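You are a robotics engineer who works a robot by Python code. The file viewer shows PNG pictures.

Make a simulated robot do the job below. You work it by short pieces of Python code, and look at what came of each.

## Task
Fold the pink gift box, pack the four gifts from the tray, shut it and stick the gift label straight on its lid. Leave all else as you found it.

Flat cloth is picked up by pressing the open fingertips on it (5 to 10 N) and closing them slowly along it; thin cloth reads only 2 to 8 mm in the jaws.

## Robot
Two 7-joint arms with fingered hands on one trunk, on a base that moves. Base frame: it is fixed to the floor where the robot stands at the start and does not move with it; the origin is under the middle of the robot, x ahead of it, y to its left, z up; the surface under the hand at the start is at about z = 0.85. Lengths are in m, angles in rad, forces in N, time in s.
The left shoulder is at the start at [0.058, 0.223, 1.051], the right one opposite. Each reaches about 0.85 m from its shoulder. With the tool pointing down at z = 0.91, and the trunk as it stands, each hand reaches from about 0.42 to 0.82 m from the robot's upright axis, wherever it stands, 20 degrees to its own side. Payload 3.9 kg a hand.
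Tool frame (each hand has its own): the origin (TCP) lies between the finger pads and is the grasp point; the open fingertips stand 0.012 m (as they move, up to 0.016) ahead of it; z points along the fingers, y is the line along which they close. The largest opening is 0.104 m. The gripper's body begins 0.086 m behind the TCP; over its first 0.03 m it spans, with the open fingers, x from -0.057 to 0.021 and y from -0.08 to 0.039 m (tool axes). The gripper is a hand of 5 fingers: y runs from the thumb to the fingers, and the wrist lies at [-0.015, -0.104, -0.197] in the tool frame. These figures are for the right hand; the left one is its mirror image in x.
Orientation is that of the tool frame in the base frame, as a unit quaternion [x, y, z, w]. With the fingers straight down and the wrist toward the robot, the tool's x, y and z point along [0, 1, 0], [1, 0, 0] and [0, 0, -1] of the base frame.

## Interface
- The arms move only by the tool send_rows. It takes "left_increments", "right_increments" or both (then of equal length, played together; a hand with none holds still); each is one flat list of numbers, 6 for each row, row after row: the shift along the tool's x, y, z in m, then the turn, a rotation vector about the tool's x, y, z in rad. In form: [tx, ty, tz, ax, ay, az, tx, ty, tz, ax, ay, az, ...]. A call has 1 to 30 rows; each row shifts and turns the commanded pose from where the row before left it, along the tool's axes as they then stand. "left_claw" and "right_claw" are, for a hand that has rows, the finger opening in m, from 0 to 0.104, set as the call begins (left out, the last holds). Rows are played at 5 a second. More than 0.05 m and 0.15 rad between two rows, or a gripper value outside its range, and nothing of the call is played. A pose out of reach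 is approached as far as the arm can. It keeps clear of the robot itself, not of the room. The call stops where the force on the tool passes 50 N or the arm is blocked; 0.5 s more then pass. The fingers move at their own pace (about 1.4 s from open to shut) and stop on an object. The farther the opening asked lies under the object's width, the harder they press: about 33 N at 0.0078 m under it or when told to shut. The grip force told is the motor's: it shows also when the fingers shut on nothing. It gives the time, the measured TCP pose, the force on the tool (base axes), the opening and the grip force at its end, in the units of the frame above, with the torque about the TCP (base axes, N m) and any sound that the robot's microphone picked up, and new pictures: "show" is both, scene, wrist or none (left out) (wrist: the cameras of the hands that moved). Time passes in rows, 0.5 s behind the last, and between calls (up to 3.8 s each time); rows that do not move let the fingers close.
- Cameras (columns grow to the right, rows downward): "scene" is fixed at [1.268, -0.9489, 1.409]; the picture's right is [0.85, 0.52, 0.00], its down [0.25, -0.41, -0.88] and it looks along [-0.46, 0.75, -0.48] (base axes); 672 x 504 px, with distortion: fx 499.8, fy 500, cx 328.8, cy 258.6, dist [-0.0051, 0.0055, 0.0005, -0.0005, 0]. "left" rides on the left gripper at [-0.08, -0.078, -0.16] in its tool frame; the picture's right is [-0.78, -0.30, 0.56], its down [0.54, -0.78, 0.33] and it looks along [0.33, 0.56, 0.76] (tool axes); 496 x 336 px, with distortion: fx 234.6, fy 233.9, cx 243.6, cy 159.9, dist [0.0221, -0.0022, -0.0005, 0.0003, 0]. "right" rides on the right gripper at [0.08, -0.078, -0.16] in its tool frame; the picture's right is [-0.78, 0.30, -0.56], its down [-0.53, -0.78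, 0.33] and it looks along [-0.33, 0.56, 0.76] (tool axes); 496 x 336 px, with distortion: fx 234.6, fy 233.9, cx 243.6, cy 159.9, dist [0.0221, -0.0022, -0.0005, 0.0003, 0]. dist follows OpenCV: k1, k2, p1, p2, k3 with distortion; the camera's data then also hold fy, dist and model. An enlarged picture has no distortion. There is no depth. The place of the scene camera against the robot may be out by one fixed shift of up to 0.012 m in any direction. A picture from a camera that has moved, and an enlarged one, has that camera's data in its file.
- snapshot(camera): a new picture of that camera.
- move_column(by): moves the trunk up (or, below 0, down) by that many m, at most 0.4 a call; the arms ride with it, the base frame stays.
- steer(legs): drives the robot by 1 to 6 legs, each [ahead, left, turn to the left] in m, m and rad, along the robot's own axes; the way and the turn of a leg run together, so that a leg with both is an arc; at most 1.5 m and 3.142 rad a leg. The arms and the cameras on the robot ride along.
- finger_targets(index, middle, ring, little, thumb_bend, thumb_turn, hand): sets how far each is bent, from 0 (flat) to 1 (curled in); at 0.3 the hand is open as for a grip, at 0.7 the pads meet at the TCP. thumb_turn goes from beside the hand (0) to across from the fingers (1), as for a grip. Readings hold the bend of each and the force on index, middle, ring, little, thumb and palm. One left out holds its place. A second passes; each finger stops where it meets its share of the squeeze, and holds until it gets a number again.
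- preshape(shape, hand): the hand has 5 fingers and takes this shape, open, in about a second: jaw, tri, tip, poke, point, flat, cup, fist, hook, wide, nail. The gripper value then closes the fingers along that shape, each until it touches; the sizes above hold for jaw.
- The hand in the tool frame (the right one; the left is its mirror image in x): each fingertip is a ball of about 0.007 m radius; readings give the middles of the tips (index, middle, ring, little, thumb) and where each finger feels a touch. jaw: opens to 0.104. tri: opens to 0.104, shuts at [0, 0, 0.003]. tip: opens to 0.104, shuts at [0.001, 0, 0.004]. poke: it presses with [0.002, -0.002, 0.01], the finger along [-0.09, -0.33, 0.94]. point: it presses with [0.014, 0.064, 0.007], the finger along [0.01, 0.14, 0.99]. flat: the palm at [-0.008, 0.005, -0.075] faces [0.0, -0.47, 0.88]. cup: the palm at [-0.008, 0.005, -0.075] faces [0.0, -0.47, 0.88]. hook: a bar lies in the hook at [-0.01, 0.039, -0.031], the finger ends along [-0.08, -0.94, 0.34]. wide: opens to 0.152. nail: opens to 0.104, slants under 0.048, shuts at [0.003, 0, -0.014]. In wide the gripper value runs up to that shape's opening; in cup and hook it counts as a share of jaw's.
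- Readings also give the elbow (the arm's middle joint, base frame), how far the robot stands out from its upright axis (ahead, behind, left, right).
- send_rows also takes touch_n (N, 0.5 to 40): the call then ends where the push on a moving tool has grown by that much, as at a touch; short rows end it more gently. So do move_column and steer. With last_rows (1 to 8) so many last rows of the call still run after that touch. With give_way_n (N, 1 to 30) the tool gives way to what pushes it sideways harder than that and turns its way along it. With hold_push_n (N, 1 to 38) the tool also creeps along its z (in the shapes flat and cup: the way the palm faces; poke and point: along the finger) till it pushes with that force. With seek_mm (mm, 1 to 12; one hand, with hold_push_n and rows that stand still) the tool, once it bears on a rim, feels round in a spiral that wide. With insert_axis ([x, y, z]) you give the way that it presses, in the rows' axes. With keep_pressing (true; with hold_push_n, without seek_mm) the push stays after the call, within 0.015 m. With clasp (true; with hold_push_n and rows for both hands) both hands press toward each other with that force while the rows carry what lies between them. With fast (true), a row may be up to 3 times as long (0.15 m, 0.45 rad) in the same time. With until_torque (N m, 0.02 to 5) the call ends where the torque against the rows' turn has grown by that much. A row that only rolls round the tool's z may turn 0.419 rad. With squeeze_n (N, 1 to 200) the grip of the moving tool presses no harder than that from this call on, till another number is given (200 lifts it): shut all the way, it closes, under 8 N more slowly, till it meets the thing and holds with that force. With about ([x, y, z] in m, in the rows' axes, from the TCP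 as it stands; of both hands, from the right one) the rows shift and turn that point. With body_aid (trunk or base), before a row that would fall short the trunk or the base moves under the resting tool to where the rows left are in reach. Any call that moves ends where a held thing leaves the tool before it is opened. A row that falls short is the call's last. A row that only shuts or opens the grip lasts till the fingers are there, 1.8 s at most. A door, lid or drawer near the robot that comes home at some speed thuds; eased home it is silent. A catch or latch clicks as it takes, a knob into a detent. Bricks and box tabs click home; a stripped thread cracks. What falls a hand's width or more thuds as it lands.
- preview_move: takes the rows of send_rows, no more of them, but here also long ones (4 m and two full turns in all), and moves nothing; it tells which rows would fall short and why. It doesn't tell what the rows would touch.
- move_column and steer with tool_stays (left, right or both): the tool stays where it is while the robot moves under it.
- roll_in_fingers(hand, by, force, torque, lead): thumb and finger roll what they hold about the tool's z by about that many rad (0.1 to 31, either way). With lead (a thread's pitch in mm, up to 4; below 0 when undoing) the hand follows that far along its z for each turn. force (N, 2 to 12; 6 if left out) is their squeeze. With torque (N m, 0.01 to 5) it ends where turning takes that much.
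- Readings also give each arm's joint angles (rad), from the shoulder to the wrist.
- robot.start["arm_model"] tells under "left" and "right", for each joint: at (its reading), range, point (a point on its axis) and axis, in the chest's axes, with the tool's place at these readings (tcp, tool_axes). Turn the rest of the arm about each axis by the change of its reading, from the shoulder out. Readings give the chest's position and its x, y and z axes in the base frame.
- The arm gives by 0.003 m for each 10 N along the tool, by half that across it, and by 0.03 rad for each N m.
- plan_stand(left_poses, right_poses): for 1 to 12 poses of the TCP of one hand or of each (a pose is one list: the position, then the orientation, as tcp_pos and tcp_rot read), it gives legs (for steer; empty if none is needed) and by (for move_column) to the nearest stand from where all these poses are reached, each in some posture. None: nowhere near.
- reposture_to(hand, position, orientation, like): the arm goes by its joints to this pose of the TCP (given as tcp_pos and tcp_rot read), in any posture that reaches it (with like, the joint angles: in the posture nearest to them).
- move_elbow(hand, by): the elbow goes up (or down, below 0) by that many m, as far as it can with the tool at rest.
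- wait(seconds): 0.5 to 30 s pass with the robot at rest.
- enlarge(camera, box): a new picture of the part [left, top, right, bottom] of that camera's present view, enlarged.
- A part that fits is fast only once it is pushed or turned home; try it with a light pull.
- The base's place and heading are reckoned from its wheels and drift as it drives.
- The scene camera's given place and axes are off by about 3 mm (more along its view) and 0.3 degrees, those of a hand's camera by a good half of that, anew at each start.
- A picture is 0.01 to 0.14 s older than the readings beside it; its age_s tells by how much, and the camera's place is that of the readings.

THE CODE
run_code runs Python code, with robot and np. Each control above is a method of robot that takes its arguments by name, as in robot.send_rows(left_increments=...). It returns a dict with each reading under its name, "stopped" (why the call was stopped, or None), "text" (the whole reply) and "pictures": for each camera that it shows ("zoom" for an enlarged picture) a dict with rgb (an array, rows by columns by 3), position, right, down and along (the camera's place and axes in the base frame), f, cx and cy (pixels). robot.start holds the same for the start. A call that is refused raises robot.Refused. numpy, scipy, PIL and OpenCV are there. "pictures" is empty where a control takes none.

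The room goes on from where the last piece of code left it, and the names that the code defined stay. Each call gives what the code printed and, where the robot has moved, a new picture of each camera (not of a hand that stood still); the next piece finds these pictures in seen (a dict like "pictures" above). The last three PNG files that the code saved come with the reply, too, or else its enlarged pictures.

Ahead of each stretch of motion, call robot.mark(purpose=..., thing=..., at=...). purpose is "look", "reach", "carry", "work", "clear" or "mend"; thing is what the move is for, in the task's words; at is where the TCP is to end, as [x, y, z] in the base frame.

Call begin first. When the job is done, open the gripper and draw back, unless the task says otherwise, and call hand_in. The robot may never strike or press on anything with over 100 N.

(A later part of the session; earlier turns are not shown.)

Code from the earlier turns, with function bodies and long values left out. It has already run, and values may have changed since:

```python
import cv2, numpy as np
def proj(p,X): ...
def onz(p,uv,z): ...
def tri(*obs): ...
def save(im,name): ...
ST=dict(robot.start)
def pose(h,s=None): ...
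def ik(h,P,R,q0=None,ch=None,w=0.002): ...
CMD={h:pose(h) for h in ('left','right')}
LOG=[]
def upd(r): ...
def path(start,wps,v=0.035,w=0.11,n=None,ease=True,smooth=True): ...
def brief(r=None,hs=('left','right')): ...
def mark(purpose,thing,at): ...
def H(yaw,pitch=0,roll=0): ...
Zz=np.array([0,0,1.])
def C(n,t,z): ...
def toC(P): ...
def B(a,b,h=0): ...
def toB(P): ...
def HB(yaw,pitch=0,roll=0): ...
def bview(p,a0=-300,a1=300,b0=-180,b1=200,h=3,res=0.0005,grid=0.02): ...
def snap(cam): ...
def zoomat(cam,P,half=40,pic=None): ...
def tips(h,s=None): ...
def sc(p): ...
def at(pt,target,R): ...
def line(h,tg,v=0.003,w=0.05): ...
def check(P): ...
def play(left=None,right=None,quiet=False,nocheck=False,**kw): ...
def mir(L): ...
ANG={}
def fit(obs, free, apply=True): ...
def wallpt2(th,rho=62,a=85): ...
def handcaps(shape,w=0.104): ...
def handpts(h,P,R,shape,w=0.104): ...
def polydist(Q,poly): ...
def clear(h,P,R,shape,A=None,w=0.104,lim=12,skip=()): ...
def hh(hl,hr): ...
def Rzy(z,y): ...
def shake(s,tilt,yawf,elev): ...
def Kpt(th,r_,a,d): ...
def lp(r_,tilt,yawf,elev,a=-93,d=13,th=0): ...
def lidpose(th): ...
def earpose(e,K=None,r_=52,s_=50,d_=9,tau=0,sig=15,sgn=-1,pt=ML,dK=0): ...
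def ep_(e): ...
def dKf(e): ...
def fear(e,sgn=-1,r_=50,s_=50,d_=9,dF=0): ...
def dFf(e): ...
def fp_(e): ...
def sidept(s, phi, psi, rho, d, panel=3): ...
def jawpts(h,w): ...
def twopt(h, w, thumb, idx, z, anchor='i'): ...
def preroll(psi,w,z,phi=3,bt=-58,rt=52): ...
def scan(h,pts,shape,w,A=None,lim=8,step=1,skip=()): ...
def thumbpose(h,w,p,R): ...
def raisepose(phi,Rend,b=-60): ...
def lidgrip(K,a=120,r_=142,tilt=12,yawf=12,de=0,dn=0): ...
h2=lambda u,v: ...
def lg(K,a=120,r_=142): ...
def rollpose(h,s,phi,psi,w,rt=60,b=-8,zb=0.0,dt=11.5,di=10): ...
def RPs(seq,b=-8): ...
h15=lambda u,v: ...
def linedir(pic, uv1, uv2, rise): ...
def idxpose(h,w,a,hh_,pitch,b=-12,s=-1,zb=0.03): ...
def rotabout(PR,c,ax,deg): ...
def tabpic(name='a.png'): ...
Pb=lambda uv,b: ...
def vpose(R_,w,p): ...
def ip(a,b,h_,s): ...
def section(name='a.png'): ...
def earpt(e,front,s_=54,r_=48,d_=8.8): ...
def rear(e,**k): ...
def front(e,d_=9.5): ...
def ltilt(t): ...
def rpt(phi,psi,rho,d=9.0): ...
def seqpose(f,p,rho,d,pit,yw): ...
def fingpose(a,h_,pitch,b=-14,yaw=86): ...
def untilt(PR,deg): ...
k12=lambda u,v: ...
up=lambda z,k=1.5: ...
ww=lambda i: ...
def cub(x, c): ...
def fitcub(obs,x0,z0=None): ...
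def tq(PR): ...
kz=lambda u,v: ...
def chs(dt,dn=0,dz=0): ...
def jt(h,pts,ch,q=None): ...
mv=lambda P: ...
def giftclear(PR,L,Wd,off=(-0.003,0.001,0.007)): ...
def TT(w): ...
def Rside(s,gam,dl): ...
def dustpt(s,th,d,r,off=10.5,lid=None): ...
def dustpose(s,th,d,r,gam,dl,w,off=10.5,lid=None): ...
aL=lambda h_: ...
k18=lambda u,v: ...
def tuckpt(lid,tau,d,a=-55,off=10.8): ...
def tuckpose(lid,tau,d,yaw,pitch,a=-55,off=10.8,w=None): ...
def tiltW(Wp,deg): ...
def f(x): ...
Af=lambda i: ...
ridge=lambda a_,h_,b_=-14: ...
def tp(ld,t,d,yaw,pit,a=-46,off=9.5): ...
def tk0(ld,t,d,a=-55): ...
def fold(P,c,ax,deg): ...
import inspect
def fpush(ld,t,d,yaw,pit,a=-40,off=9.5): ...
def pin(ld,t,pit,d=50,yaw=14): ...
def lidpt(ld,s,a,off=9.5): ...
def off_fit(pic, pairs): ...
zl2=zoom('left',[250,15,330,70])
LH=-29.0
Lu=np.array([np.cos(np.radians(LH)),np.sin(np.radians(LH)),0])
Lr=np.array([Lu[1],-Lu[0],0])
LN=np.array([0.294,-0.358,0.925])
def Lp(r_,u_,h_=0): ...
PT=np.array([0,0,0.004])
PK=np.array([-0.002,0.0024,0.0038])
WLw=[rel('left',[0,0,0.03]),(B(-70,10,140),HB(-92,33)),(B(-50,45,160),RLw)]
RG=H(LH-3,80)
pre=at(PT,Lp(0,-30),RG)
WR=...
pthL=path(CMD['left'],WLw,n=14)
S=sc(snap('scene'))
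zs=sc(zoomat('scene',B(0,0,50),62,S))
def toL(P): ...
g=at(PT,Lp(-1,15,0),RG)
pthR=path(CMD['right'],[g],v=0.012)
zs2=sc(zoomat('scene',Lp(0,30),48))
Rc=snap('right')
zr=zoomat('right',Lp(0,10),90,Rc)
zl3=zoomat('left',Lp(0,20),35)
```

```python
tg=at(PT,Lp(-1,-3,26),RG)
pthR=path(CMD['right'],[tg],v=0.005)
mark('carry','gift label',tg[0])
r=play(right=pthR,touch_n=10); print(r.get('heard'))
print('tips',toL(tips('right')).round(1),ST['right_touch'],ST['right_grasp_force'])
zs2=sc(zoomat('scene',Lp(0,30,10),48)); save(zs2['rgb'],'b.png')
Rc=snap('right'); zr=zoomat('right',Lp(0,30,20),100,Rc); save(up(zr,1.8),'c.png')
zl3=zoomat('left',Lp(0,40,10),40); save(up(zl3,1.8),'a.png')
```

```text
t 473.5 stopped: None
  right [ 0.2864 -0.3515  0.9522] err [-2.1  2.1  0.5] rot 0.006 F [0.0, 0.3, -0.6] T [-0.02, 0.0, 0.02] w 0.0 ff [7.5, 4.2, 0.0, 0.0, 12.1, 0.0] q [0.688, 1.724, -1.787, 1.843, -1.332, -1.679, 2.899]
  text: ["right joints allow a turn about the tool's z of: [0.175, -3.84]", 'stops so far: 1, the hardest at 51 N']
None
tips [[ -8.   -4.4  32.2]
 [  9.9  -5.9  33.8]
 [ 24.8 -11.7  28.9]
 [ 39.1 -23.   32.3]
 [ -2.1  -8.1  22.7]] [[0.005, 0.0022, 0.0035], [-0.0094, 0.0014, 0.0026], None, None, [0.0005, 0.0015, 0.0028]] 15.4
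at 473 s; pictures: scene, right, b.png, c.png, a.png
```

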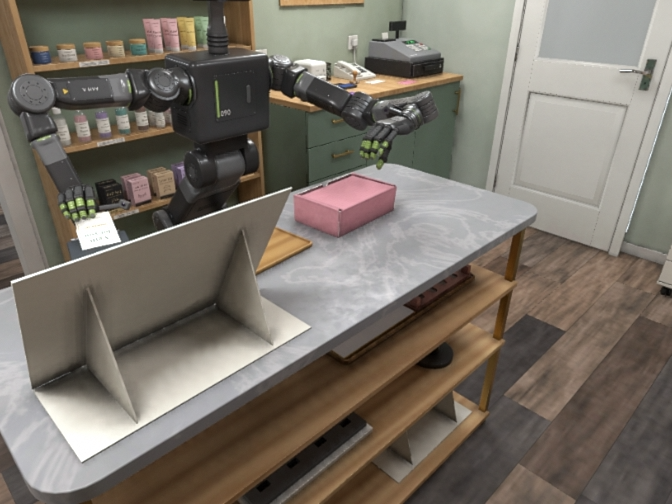

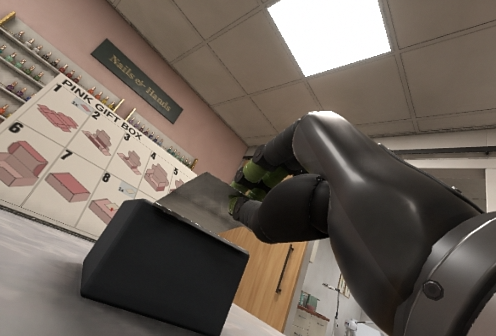

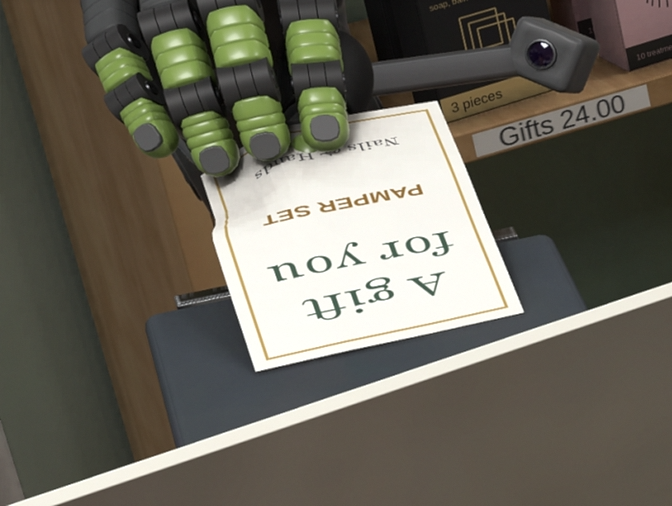

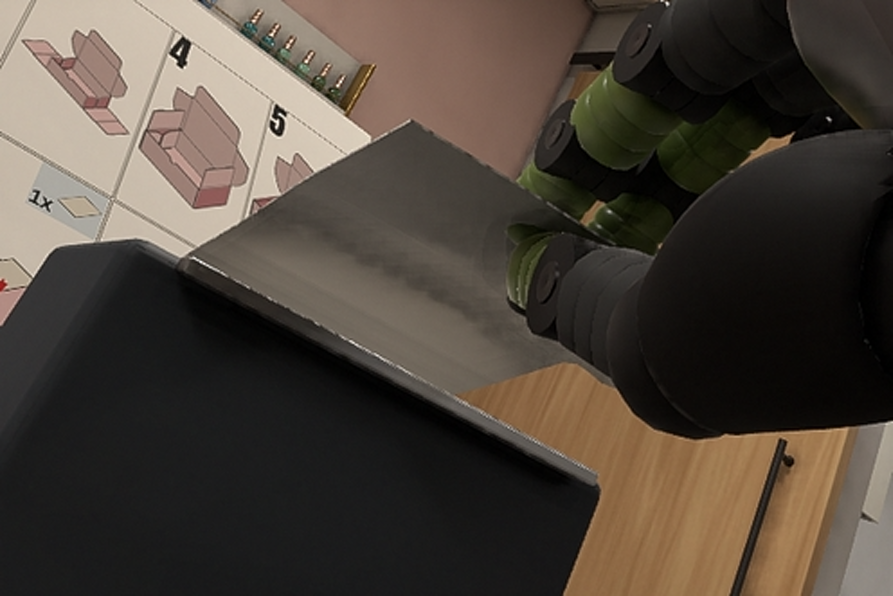

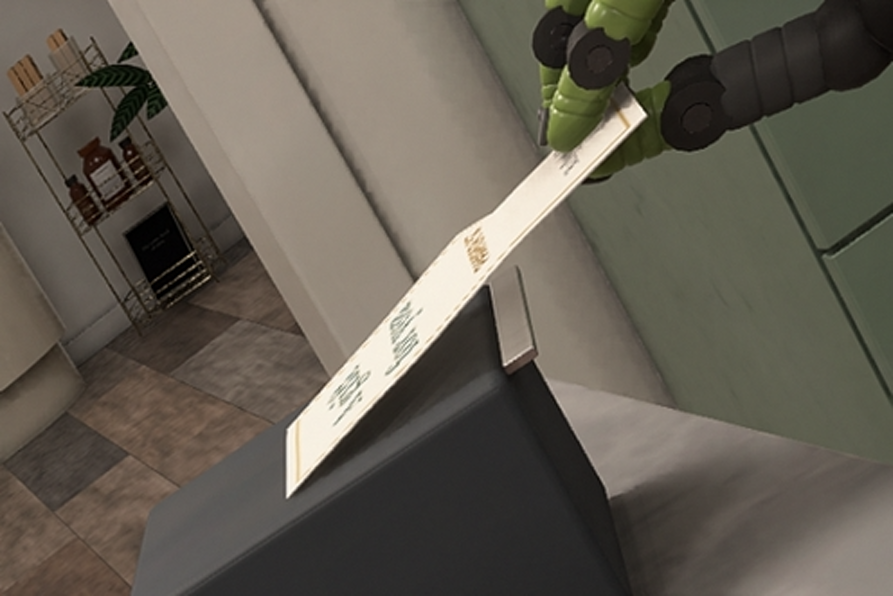

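```python
RP=HB(-3,78)
hov=at(PT,B(20,-58,135),RP)
WR=[at(PT,Lp(-8,-8,65),H(LH-2,78)),(C(0.385,-0.15,1.005),H(-26,74)),(C(0.44,0.08,1.005),H(-18,74)),at(PT,B(45,-75,145),HB(-3,77)),hov]
pthR=path(CMD['right'],WR,v=0.035)
fin=at(PT,B(20,-43,100),RP)
print(len(pthR),check({'right':pthR+[fin]}))
q=np.array(ST['right_joint angles'])
for P,R in pthR+[fin]:
    q,ep,er_,js=ik('right',P,R,q)
    print(toC(P).round(3),q.round(2),'elb',toC(np.array(js[3])).round(2),clear('right',P,R,'jaw',w=0.0,lim=25))
```

```text
20 None
[ 0.367 -0.27   0.966] [ 0.83  1.77 -1.87  1.87 -1.35 -1.6   2.89] elb [ 0.02 -0.24  1.17] 
[ 0.364 -0.262  0.991] [ 0.95  1.88 -1.9   1.97 -1.39 -1.48  2.87] elb [-0.01 -0.23  1.19] 
[ 0.366 -0.239  0.998] [ 1.    1.91 -1.92  2.05 -1.41 -1.42  2.83] elb [-0.02 -0.23  1.19] 
[ 0.374 -0.202  1.003] [ 1.01  1.91 -1.9   2.15 -1.39 -1.39  2.73] elb [-0.02 -0.23  1.19] 
[ 0.382 -0.163  1.005] [ 0.99  1.88 -1.87  2.25 -1.36 -1.39  2.61] elb [-0.01 -0.23  1.18] 
[ 0.389 -0.129  1.005] [ 0.96  1.82 -1.84  2.32 -1.34 -1.41  2.51] elb [ 0.   -0.23  1.17] 
[ 0.396 -0.096  1.005] [ 0.92  1.75 -1.8   2.38 -1.32 -1.44  2.4 ] elb [ 0.02 -0.24  1.16] 
[ 0.403 -0.062  1.005] [ 0.88  1.67 -1.76  2.42 -1.29 -1.47  2.29] elb [ 0.04 -0.24  1.14] 
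[ 0.41  -0.029  1.005] [ 0.84  1.57 -1.7   2.45 -1.27 -1.5   2.18] elb [ 0.07 -0.24  1.12] 
[0.418 0.004 1.005] [ 0.79  1.47 -1.63  2.48 -1.25 -1.51  2.06] elb [ 0.09 -0.23  1.1 ] 
[0.427 0.036 1.005] [ 0.74  1.35 -1.54  2.48 -1.23 -1.51  1.95] elb [ 0.11 -0.23  1.07] 
[0.436 0.068 1.005] [ 0.69  1.23 -1.45  2.47 -1.21 -1.49  1.83] elb [ 0.13 -0.21  1.04] 
[0.447 0.1   1.005] [ 0.65  1.1  -1.37  2.45 -1.2  -1.46  1.73] elb [ 0.15 -0.19  1.  ] 
[0.459 0.132 1.004] [ 0.62  0.96 -1.31  2.4  -1.19 -1.42  1.63] elb [ 0.17 -0.17  0.97] 
[0.473 0.163 1.003] [ 0.61  0.84 -1.26  2.34 -1.2  -1.38  1.56] elb [ 0.18 -0.14  0.94] 
[0.487 0.194 1.002] [ 0.61  0.72 -1.23  2.27 -1.2  -1.34  1.51] elb [ 0.19 -0.11  0.92] 
[0.502 0.224 1.   ] [ 0.61  0.61 -1.21  2.18 -1.21 -1.3   1.49] elb [ 0.21 -0.08  0.9 ] 
[0.518 0.254 0.997] [ 0.63  0.51 -1.21  2.09 -1.23 -1.26  1.48] elb [ 0.22 -0.05  0.89] 
[0.532 0.28  0.99 ] [ 0.64  0.42 -1.2   1.99 -1.27 -1.24  1.5 ] elb [ 0.23 -0.02  0.89] 
[0.538 0.289 0.986] [ 0.63  0.38 -1.2   1.94 -1.29 -1.22  1.51] elb [ 0.23 -0.01  0.88] 
[0.553 0.29  0.951] [ 0.61  0.37 -1.21  1.81 -1.36 -1.2   1.64] elb [ 0.22 -0.01  0.88] F/t1:-6 F/t2:-1 F/t0:12 lid/t1:-6 lid/t2:-5 lid/t0:20 lid/m2:21 lid/i2:21 lid/r2:21 lid/l2:23 tuck/t1:-4 tuck/t2:-3 tuck/t0:18 table/cuff:6
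at 473 s; pictures: scene
```

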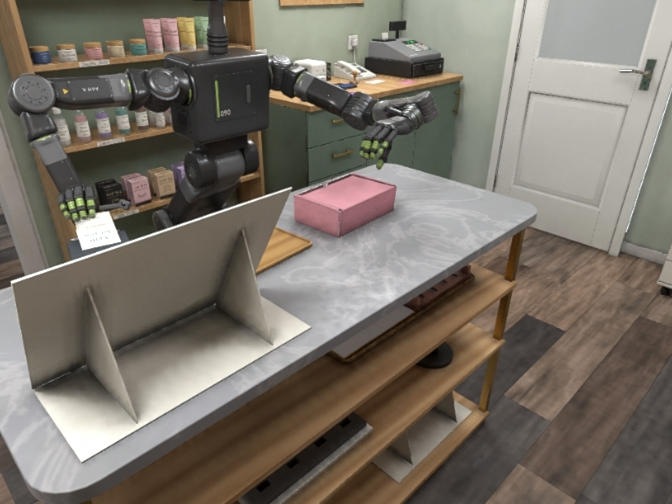

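```python
RP=HB(-3,73)
hov=at(PT,B(20,-42,143),RP)
WR=[at(PT,Lp(-10,-4,65),H(LH-2,78)),(C(0.415,-0.15,1.01),H(-26,75)),(C(0.48,0.08,1.01),H(-18,74)),at(PT,B(55,-55,152),HB(-3,73)),hov]
pthR=path(CMD['right'],WR,v=0.035)
print(len(pthR))
mark('carry','gift label',hov[0])
r=play(right=pthR)
print('tips',toB(tips('right')).round(1),ST['right_touch'],ST['right_grasp_force'])
S=sc(snap('scene')); zs=sc(zoomat('scene',B(10,0,90),50,S)); save(up(zs,1.5),'a.png')
Rc=snap('right'); zr=zoomat('right',B(20,0,115),90,Rc); save(up(zr,1.8),'c.png')
Lc=snap('left'); zl=zoomat('left',B(20,0,100),130,Lc); save(up(zl,1.8),'b.png')
```

```text
20
t 478.4 stopped: None
  right [0.6092 0.1434 0.9986] err [0.8 0.4 4.4] rot 0.002 F [1.0, -0.8, -1.7] T [0.02, -0.03, 0.02] w 0.0 ff [7.3, 4.2, 0.0, 0.0, 11.2, 0.1] q [0.99, 0.442, -1.494, 1.983, -0.969, -1.492, 1.557]
  text: ["right joints allow a turn about the tool's z of: [1.92, -3.491]", 'stops so far: 1, the hardest at 51 N']
tips [[ 14.3 -40.6 153.6]
 [ 30.3 -40.6 154.4]
 [ 46.1 -46.9 150.5]
 [ 60.4 -57.8 155.2]
 [ 20.4 -44.  144. ]] [[0.0047, 0.0029, 0.0037], [-0.0098, 0.0018, 0.0041], None, None, [0.0001, 0.0011, 0.0035]] 14.8
at 478 s; pictures: scene, right, a.png, c.png, b.png
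```

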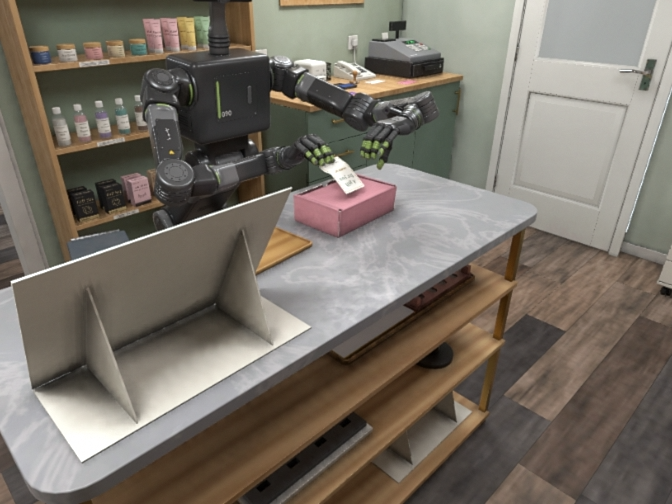

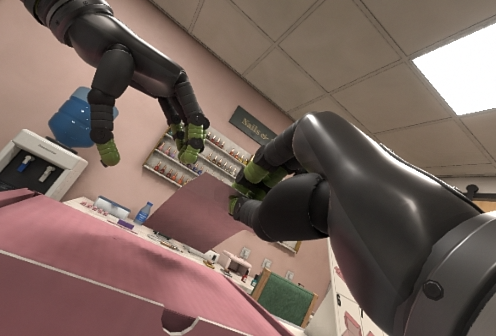

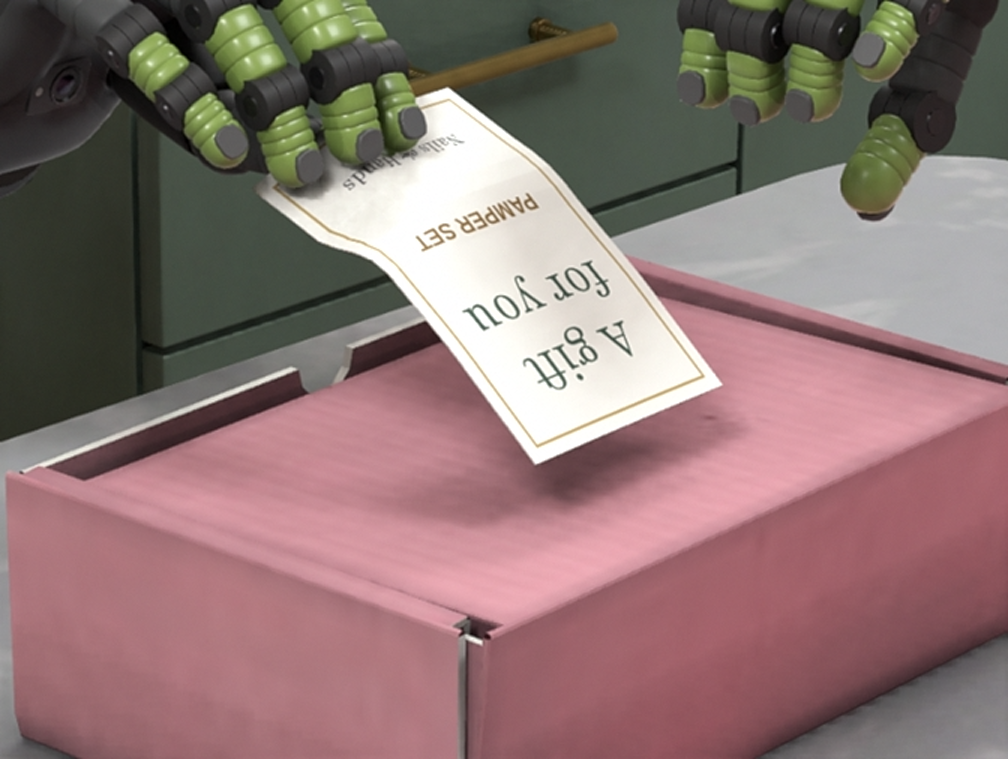

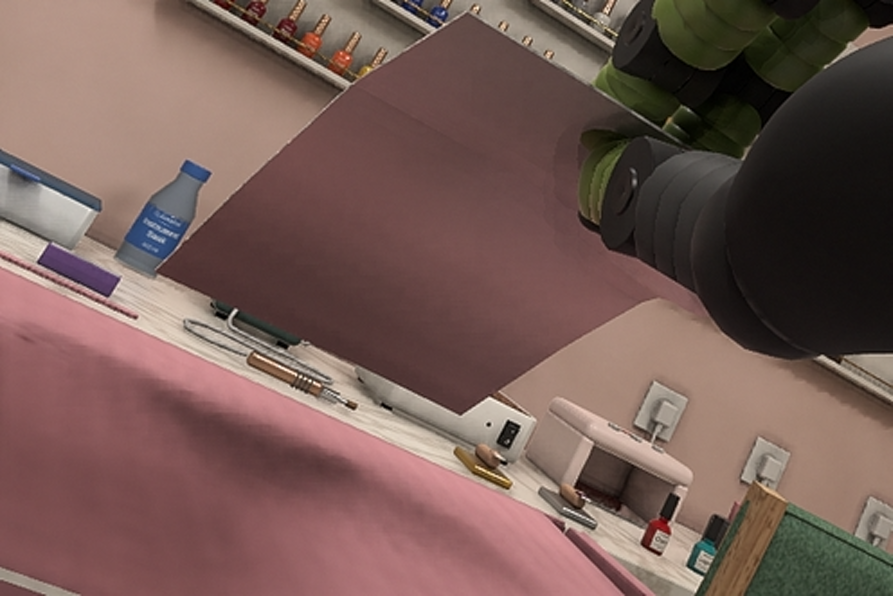

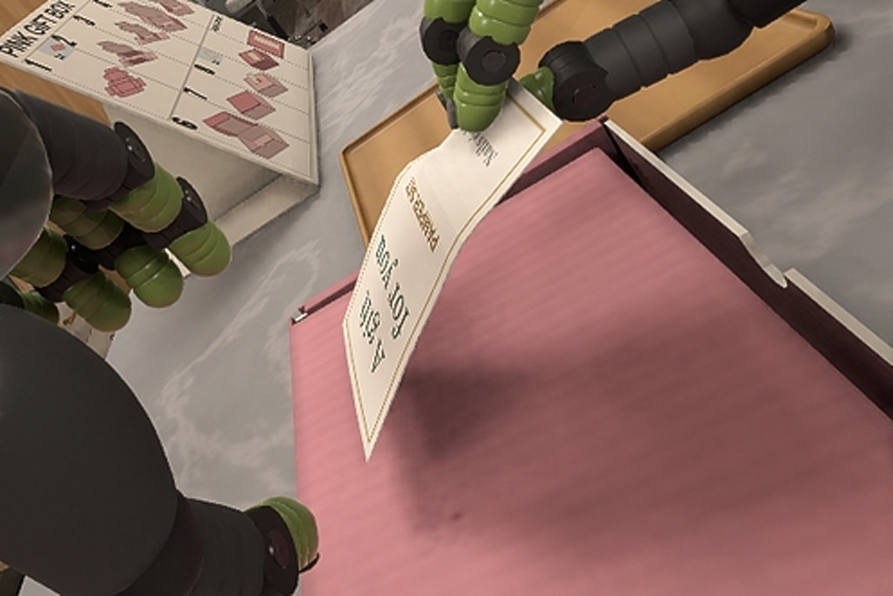

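```python
obsL={'fl':[(zs,np.array([722,384])/1.5),(zl,np.array([367,463])/1.8),(zr,np.array([157,272])/1.8)],
      'fr':[(zs,np.array([535,465])/1.5),(zl,np.array([343,323])/1.8),(zr,np.array([460,415])/1.8)],
      'nl':[(zs,np.array([447,88])/1.5),(zl,np.array([564,121])/1.8),(zr,np.array([468,12])/1.8)]}
for k,o in obsL.items():
    X,rs=tri(*o); print(k,'all',toB(X).round(1),(rs*1000).round(1),'| L+R',toB(tri(o[1],o[2])[0]).round(1),'| S+L',toB(tri(o[0],o[1])[0]).round(1),'| S+R',toB(tri(o[0],o[2])[0]).round(1))
zsb=sc(zoomat('scene',B(0,0,50),60,S))
save(bview(zsb,-150,150,-110,110,h=76,res=0.0003,grid=0.02),'a.png')
save(bview(Lc,-150,150,-110,110,h=76,res=0.0003,grid=0.02),'b.png')
```

```text
fl all [-22.   44.7  93. ] [1.2 1.  0.5] | L+R [-21.9  43.7  93.2] | S+L [-22.7  44.5  93. ] | S+R [-21.4  46.5  93.3]
fr all [54.8 45.  93. ] [1.2 0.8 0.6] | L+R [54.8 44.1 93.3] | S+L [54.2 44.9 92.8] | S+R [56.2 47.4 93.3]
nl all [-21.9 -51.4 153.5] [1.  0.5 1. ] | L+R [-21.5 -52.  153.5] | S+L [-22.9 -51.4 153.3] | S+R [-20.2 -48.6 154.5]
at 478 s; pictures: a.png, b.png
```

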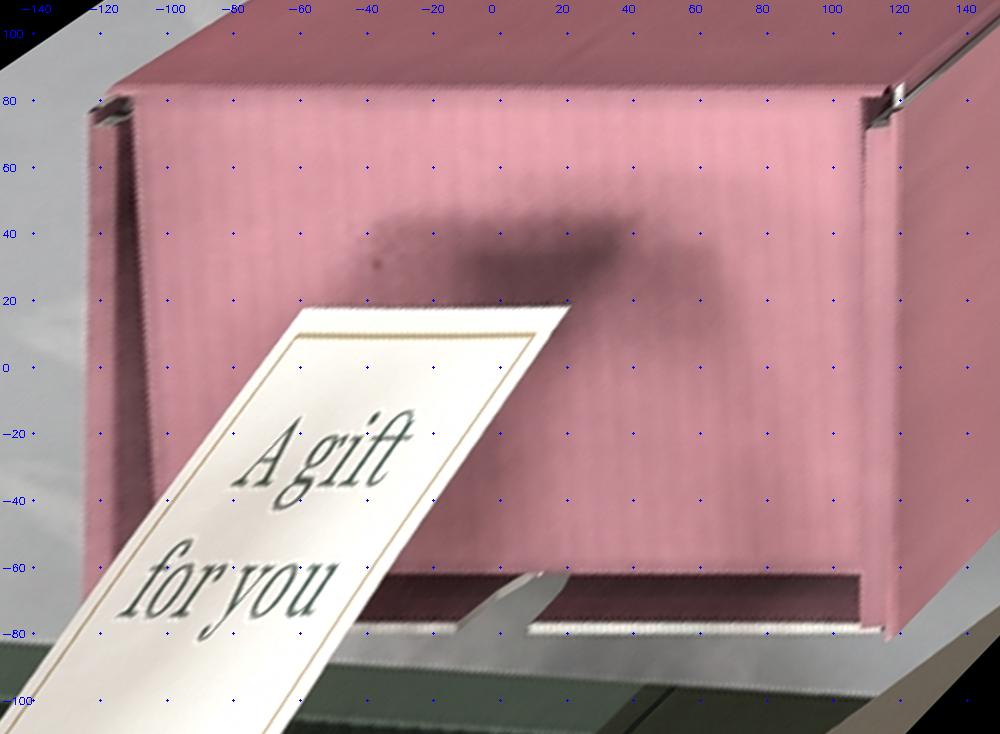

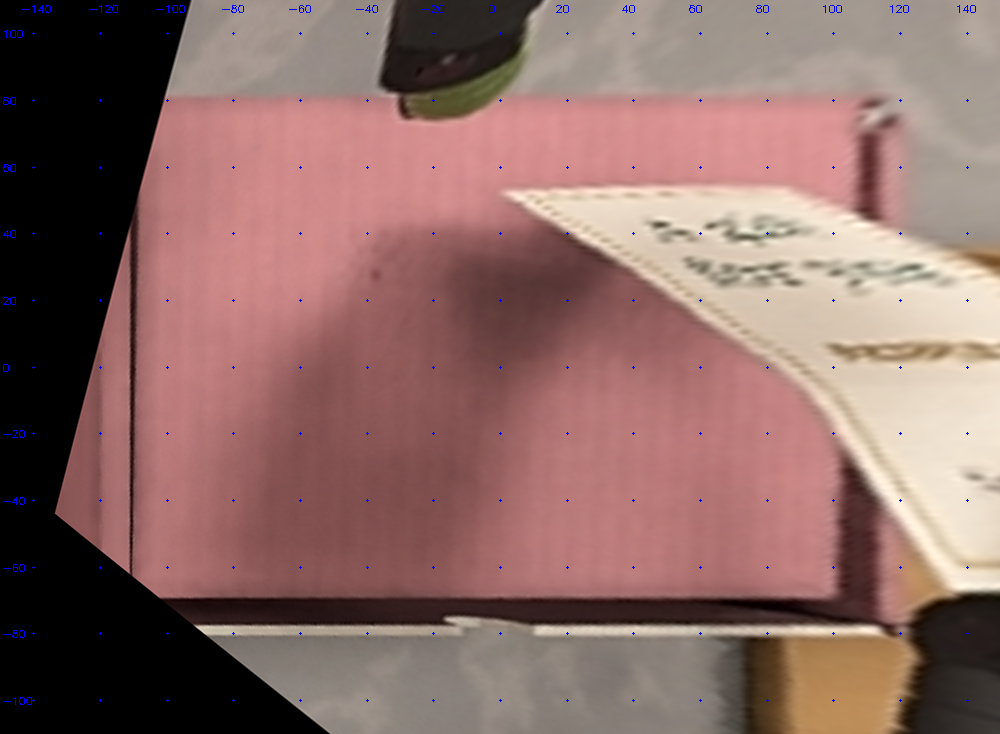

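```python
ANG['lid']=94; ANG['tuck']=90
print(lidpt(94,20,0,2.5),lidpt(94,110,0,2.5))
P0,R0=pose('right'); print(toB(P0+R0@PT).round(1), toB(CMD['right'][0]+CMD['right'][1]@PT).round(1))
for pit in (70,66,62):
    for h_ in (102,106,110):
        p_=at(PT,B(22,-38,h_),HB(-3.3,pit))
        print(pit,h_,'|',clear('right',*p_,'jaw',w=0.0,lim=10),'| open',clear('right',*p_,'jaw',w=0.016,lim=6))
pl=at(PK,B(18,44,83),HB(-91,35))
print(clear('left',*pl,'poke',lim=25), check({'left':path(CMD['left'],[pl])}))
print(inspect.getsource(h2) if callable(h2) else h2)
```

```text
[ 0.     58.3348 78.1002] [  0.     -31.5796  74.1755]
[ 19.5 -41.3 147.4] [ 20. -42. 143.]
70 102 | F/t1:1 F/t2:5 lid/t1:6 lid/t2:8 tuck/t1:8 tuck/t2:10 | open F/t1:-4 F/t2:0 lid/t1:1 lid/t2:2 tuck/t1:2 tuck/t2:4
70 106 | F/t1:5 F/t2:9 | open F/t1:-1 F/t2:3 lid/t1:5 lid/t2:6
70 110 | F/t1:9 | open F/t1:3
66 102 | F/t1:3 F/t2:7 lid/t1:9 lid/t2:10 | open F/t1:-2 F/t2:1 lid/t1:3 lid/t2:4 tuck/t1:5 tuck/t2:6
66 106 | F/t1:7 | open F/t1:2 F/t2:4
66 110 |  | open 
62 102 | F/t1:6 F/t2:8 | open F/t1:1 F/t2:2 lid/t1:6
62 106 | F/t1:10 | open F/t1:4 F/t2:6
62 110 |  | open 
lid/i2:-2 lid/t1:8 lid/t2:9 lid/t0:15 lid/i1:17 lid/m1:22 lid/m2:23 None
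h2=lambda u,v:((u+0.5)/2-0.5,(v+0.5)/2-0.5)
at 478 s; pictures: scene
```

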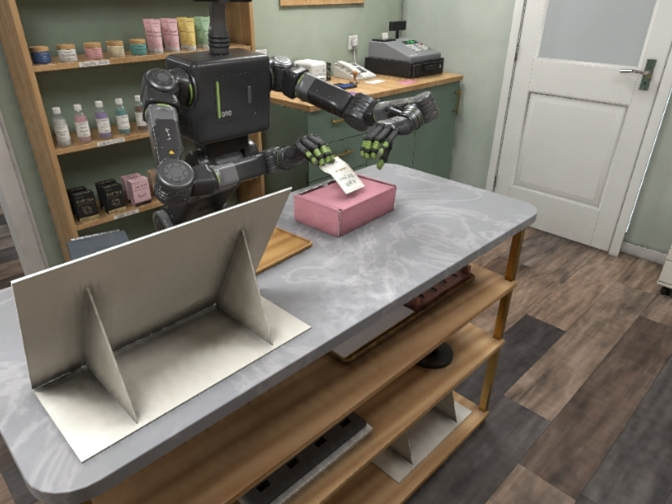

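```python
tg=at(PT,B(22.2,-28,133.5),HB(-3.3,73))
mark('carry','gift label',tg[0])
r=upd(robot.preshape(shape='poke',hand='left')); print(r['stopped'],ST['left_fingertips'])
r=play(right=path(CMD['right'],[tg],v=0.006))
P0,R0=pose('right'); print(toB(P0+R0@PT).round(1))
S=sc(snap('scene')); zs=sc(zoomat('scene',B(10,0,90),50,S)); save(up(zs,1.5),'a.png')
Rc=snap('right'); zr=zoomat('right',B(20,10,105),90,Rc); save(up(zr,1.8),'c.png')
Lc=snap('left'); zl=zoomat('left',B(20,10,100),110,Lc); save(up(zl,1.8),'b.png')
for nm_,X in (('fl',B(-19.5,59,83)),('fr',B(57,59,83))): print(nm_,(proj(zs,X)*1.5).round(0),(proj(zl,X)*1.8).round(0),(proj(zr,X)*1.8).round(0))
```

```text
None [[0.0001, 0.012, 0.0063], [0.009, -0.0028, -0.0445], [0.0255, -0.007, -0.049], [0.0383, -0.0086, -0.0577], [-0.0374, 0.0405, -0.031]]
t 481.6 stopped: None
  right [0.6206 0.1395 0.9875] err [-1.2  1.2  2.8] rot 0.005 F [-0.9, -0.2, 0.3] T [-0.02, -0.01, -0.01] w 0.0 ff [7.4, 4.2, 0.1, 0.0, 11.2, 0.0] q [0.991, 0.435, -1.503, 1.922, -0.974, -1.477, 1.604]
  text: ["right joints allow a turn about the tool's z of: [1.92, -3.491]", 'stops so far: 1, the hardest at 51 N']
[ 21.3 -29.4 136.3]
fl [[753. 435.]] [[354. 518.]] [[160. 274.]]
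fr [[567. 516.]] [[334. 348.]] [[461. 417.]]
at 482 s; pictures: scene, right, left, a.png, c.png, b.png
```

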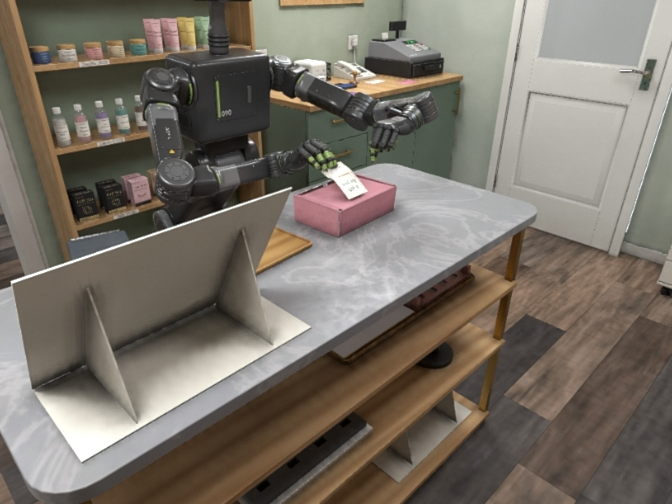

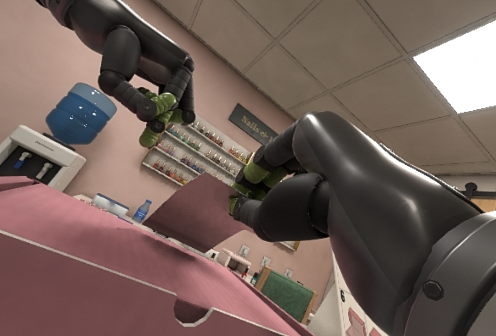

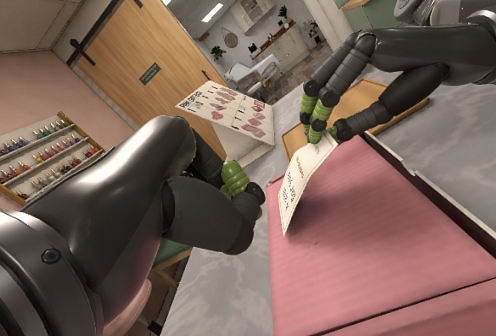

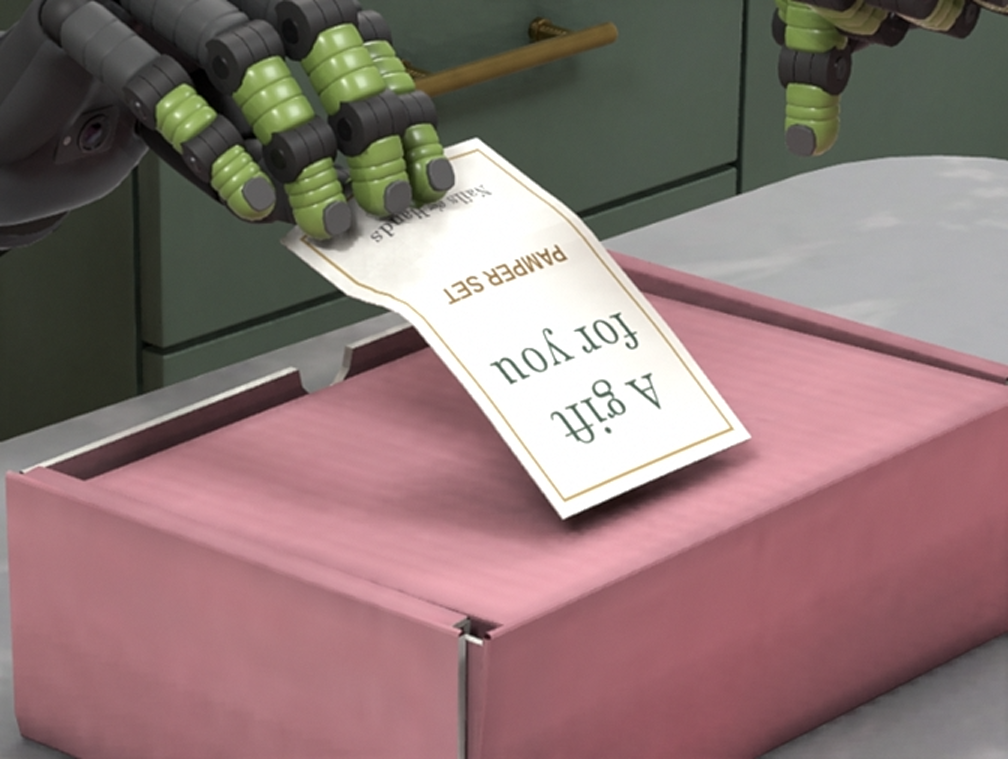

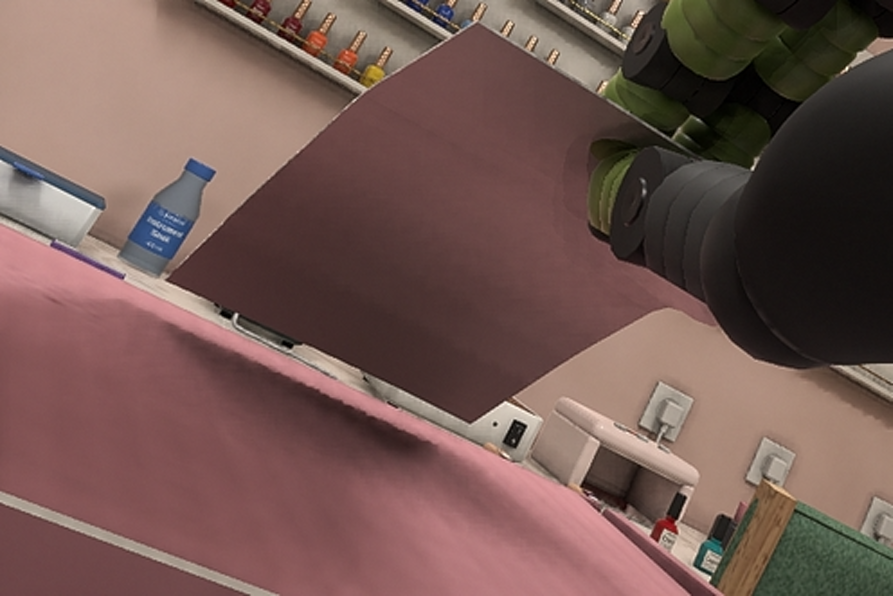

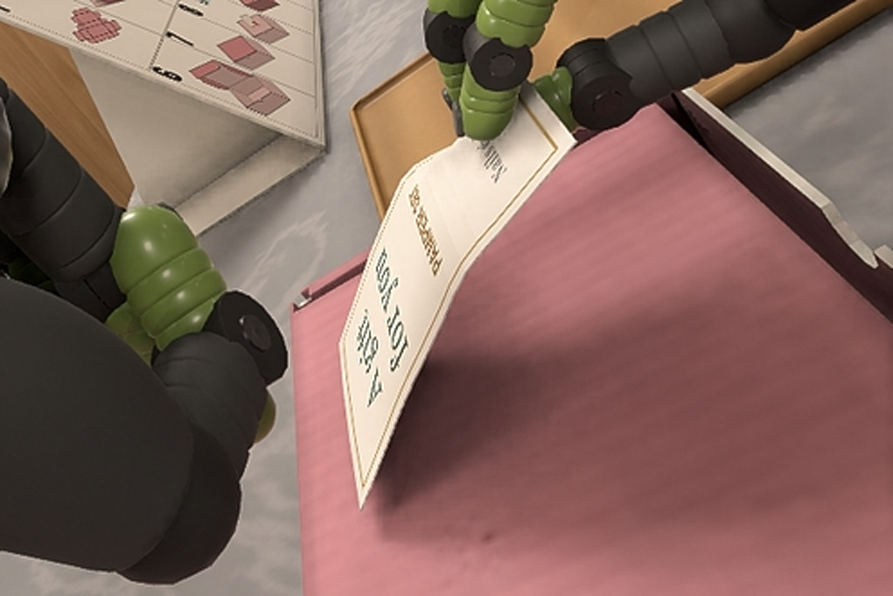

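```python
obsL={'fl':[(zs,np.array([751,438])/1.5),(zl,np.array([360,509])/1.8),(zr,np.array([165,280])/1.8)],
      'fr':[(zs,np.array([563,520])/1.5),(zl,np.array([338,345])/1.8),(zr,np.array([469,423])/1.8)],
      'nl':[(zs,np.array([476,139])/1.5),(zl,np.array([577,139])/1.8),(zr,np.array([478,22])/1.8)]}
for k,o in obsL.items():
    X,rs=tri(*o); print(k,'all',toB(X).round(1),(rs*1000).round(1),'| L+R',toB(tri(o[1],o[2])[0]).round(1),'| S+L',toB(tri(o[0],o[1])[0]).round(1))
print(ST['left_fingertips'],ST['left_bend'],ST['left_finger forces'],toB(tips('left')).round(1))
```

```text
fl all [-18.2  57.9  82.6] [1.2 1.3 0.1] | L+R [-18.2  56.7  82.9] | S+L [-18.1  57.9  82.6]
fr all [58.6 58.1 82.4] [0.8 0.5 0.5] | L+R [58.6 57.6 82.5] | S+L [58.  58.  82.3]
nl all [-18.7 -38.3 142.9] [1.  0.6 0.8] | L+R [-18.3 -39.  142.9] | S+L [-19.7 -38.4 142.8]
[[-0.0036, -0.0123, -0.0017], [0.0086, -0.0042, -0.0472], [0.0249, -0.0072, -0.0558], [0.0379, -0.0091, -0.0618], [-0.0162, 0.0071, -0.0389]] [0.75, 0.93, 0.95, 0.96, 1.0, 0.86] [0.0, 0.0, 0.0, 0.0, 0.0, 0.0] [[-60.3  40.7 151.9]
 [-79.1  53.4 193.9]
 [-86.2  69.8 199.3]
 [-90.9  82.9 203.1]
 [-65.5  28.3 193.6]]
at 482 s; pictures: none, as the robot has not moved
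```

```python
WR=[at(PT,B(21.8,-27.6,127.3),HB(-3.3,73)),at(PT,B(21.8,-35,114),HB(-3.3,69.5)),at(PT,B(21.8,-39.3,102),HB(-3.3,66))]
mark('carry','gift label',WR[-1][0])
r=play(right=path(CMD['right'],WR,v=0.004,w=0.03))
P0,R0=pose('right'); print(toB(P0+R0@PT).round(1))
print(ST['left_fingertips'],ST['left_bend'],ST['left_finger forces'])
S=sc(snap('scene')); zs=sc(zoomat('scene',B(10,0,90),50,S)); save(up(zs,1.5),'a.png')
Lc=snap('left'); zl=zoomat('left',B(20,10,90),110,Lc); save(up(zl,1.8),'b.png')
Rc=snap('right'); zr=zoomat('right',B(20,10,90),90,Rc); save(up(zr,1.8),'c.png')
for nm_,X in (('fl',B(-18.5,58,76.5)),('fr',B(58,58,76.5))): print(nm_,(proj(zs,X)*1.5).round(0),(proj(zl,X)*1.8).round(0),(proj(zr,X)*1.8).round(0))
```

```text
t 484.1 stopped: None
  right [0.6109 0.1416 0.957 ] err [-0.   0.9  3.4] rot 0.007 F [0.6, -0.2, -0.3] T [0.0, 0.01, 0.0] w 0.0 ff [7.4, 4.2, 0.1, 0.0, 11.1, 0.0] q [0.942, 0.438, -1.489, 1.955, -0.894, -1.482, 1.566]
  text: ["right joints allow a turn about the tool's z of: [1.92, -2.443]", 'stops so far: 1, the hardest at 51 N']
[ 21.  -39.5 105.4]
[[-0.0036, -0.0123, -0.0017], [0.0086, -0.0042, -0.0472], [0.0249, -0.0072, -0.0558], [0.0379, -0.0091, -0.0618], [-0.0162, 0.0071, -0.0389]] [0.75, 0.93, 0.95, 0.96, 1.0, 0.86] [0.1, 0.0, 0.0, 0.1, 0.0, 0.0]
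fl [[747. 459.]] [[352. 505.]] [[216. 230.]]
fr [[561. 541.]] [[328. 335.]] [[484. 375.]]
at 484 s; pictures: scene, right, a.png, b.png, c.png
```

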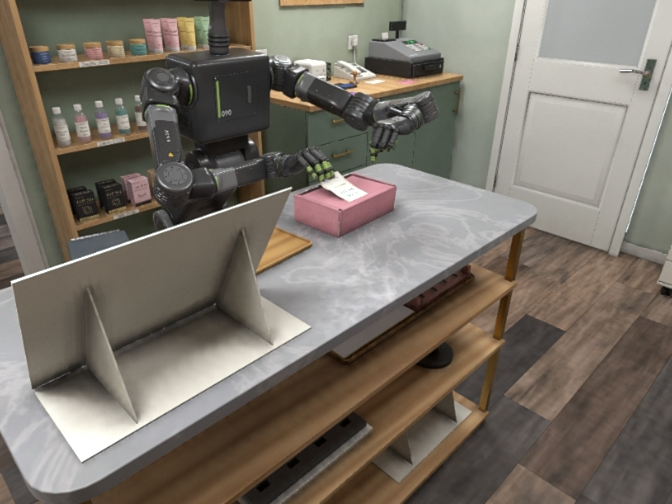

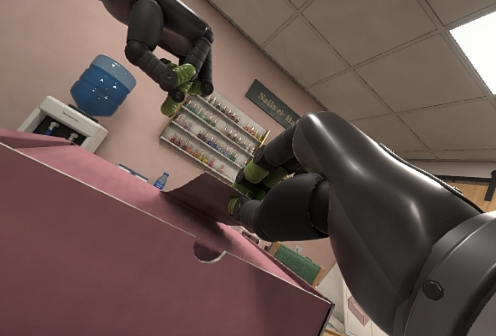

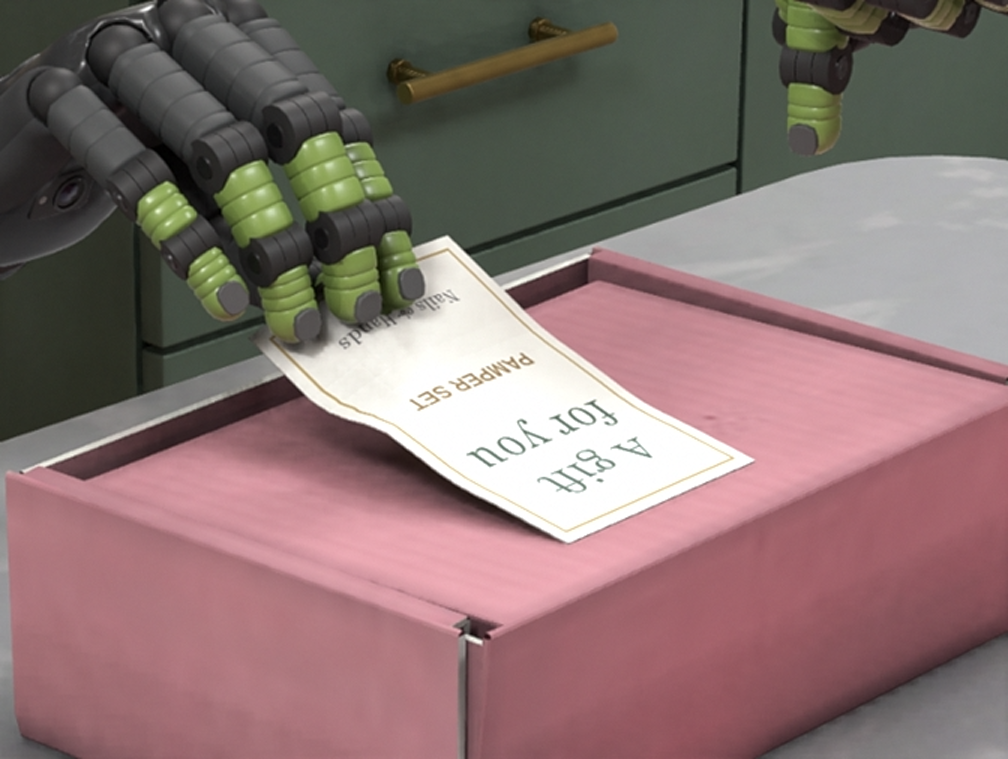

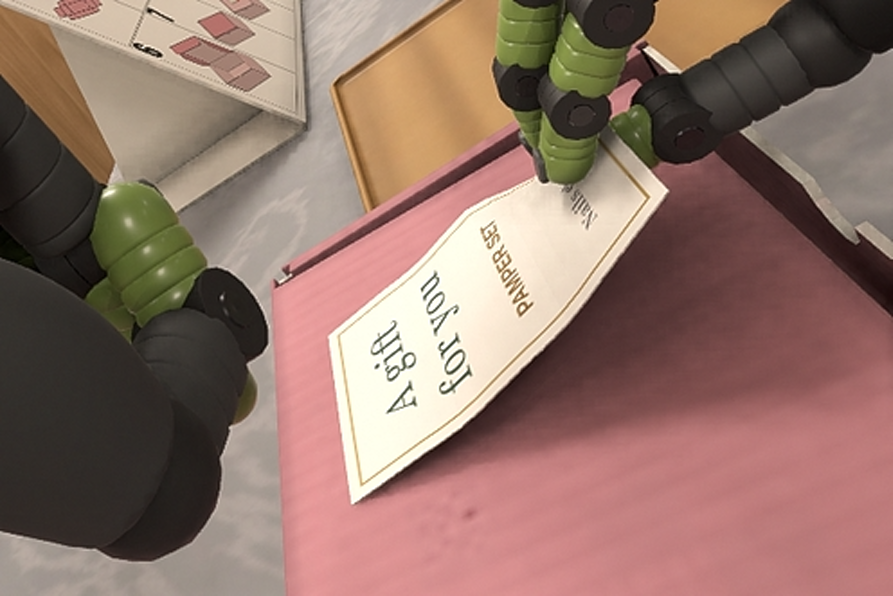

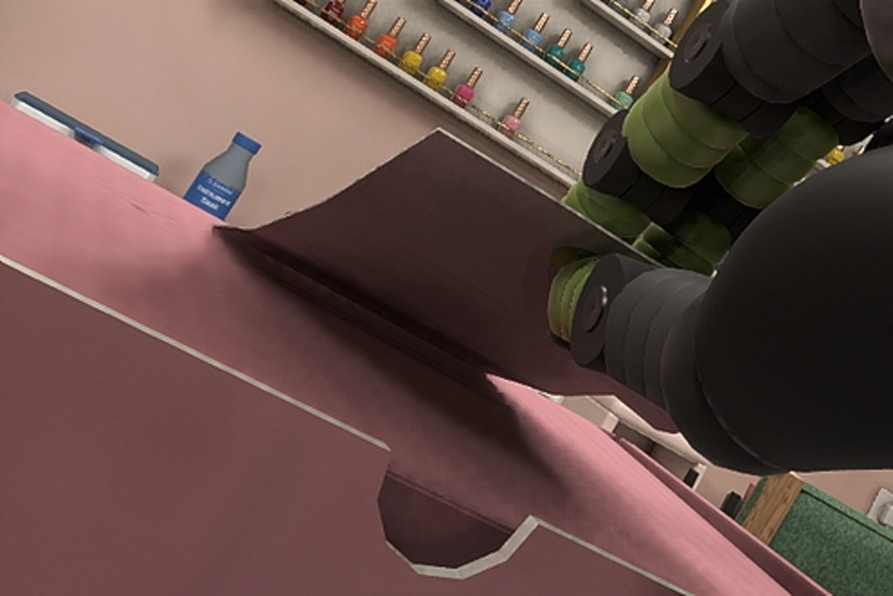

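```python
print([ (l['t'],l['left_fingertips'][0],l['left_bend']) for l in LOG if l.get('left_shape')=='poke'][::25])
PKl=np.array(ST['left_fingertips'][0])
RLp=HB(-91,38)
a1=at(PKl,B(19,42,100),RLp); a2=at(PKl,B(19,42,72),RLp)
mark('work','gift label',at(PKl,B(19,42,83),RLp)[0])
r=play(left=path(CMD['left'],[at(PKl,B(5,42,122),RLp),a1],v=0.02))
print(toB(tips('left')).round(1),ST['left_fingertips'][0])
```

```text
[(33.3, [-0.0019, 0.0024, 0.0038], [0.7, 0.92, 0.92, 0.92, 1.0, 0.9])]
t 486.9 stopped: None
  left [0.6961 0.1151 0.9539] err [-0.2 -1.4 -2.3] rot 0.015 F [-0.4, 0.3, -0.6] T [0.01, 0.04, 0.0] w 0.0001 ff [0.0, 0.0, 0.1, 0.0, 0.0, 0.0] q [1.236, 0.136, -0.735, 0.705, 1.955, -1.251, -1.339]
  text: ["left joints allow a turn about the tool's z of: [0.175, -3.142]", 'stops so far: 1, the hardest at 51 N']
[[ 20.3  42.1  97.8]
 [ -0.5  54.7 139. ]
 [ -7.7  71.2 144. ]
 [-12.6  84.3 147.6]
 [ 13.1  29.7 139.2]] [-0.0036, -0.0123, -0.0017]
at 487 s; pictures: scene, left
```

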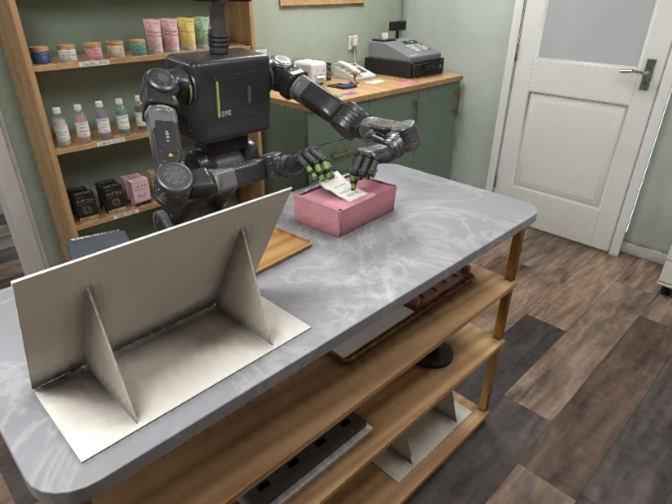

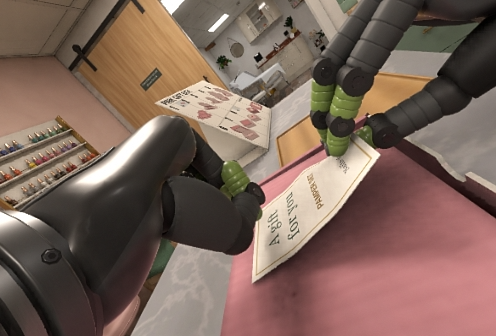

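```python
r=play(left=line('left',a2,v=0.003),touch_n=7); print(r.get('heard'))
print(toB(tips('left')).round(1)[0],ST['left_fingertips'][0],ST['left_touch']); brief(hs=('right',))
S=sc(snap('scene')); zs=sc(zoomat('scene',B(10,0,90),50,S)); save(up(zs,1.5),'a.png')
Lc=snap('left'); zl=zoomat('left',B(20,5,85),110,Lc); save(up(zl,1.8),'b.png')
```

```text
t 489.4 stopped: stopped in row 10 (left hand): the force on the tool changed by as much as was asked; the commanded pose now lies on the row's line, as far along as the tool got
  left [0.6967 0.1172 0.9346] err [0. 0. 0.] rot 0.0 F [-0.1, 0.9, 1.7] T [0.05, -0.03, -0.02] w 0.0001 ff [1.9, 0.1, 0.0, 0.1, 0.0, 0.1] q [1.22, 0.122, -0.721, 0.661, 1.948, -1.258, -1.386]
  text: ["left joints allow a turn about the tool's z of: [0.175, -3.316]", 'stops so far: 1, the hardest at 51 N', "stopped in row 10 (left hand): the force on the tool changed by as much as was asked; the commanded pose now lies on the row's line, as far along as the tool got"]
None
[23.3 42.2 80.3] [-0.0036, -0.0071, 0.0] [[-0.003, -0.0109, 0.0048], None, None, None, None]
t 489.4 stopped: stopped in row 10 (left hand): the force on the tool changed by as much as was asked; the commanded pose now lies on the row's line, as far along as the tool got
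  right [0.6108 0.1417 0.9568] err [0. 0. 0.] rot 0.0 F [0.4, -0.5, 0.0] T [0.05, 0.01, -0.03] w 0.0 ff [7.3, 4.8, 0.0, 0.1, 11.7, 0.0] q [0.942, 0.438, -1.489, 1.957, -0.894, -1.482, 1.566]
  text: ["left joints allow a turn about the tool's z of: [0.175, -3.316]", 'stops so far: 1, the hardest at 51 N', "stopped in row 10 (left hand): the force on the tool changed by as much as was asked; the commanded pose now lies on the row's line, as far along as the tool got"]
at 489 s; pictures: scene, left, a.png, b.png
```

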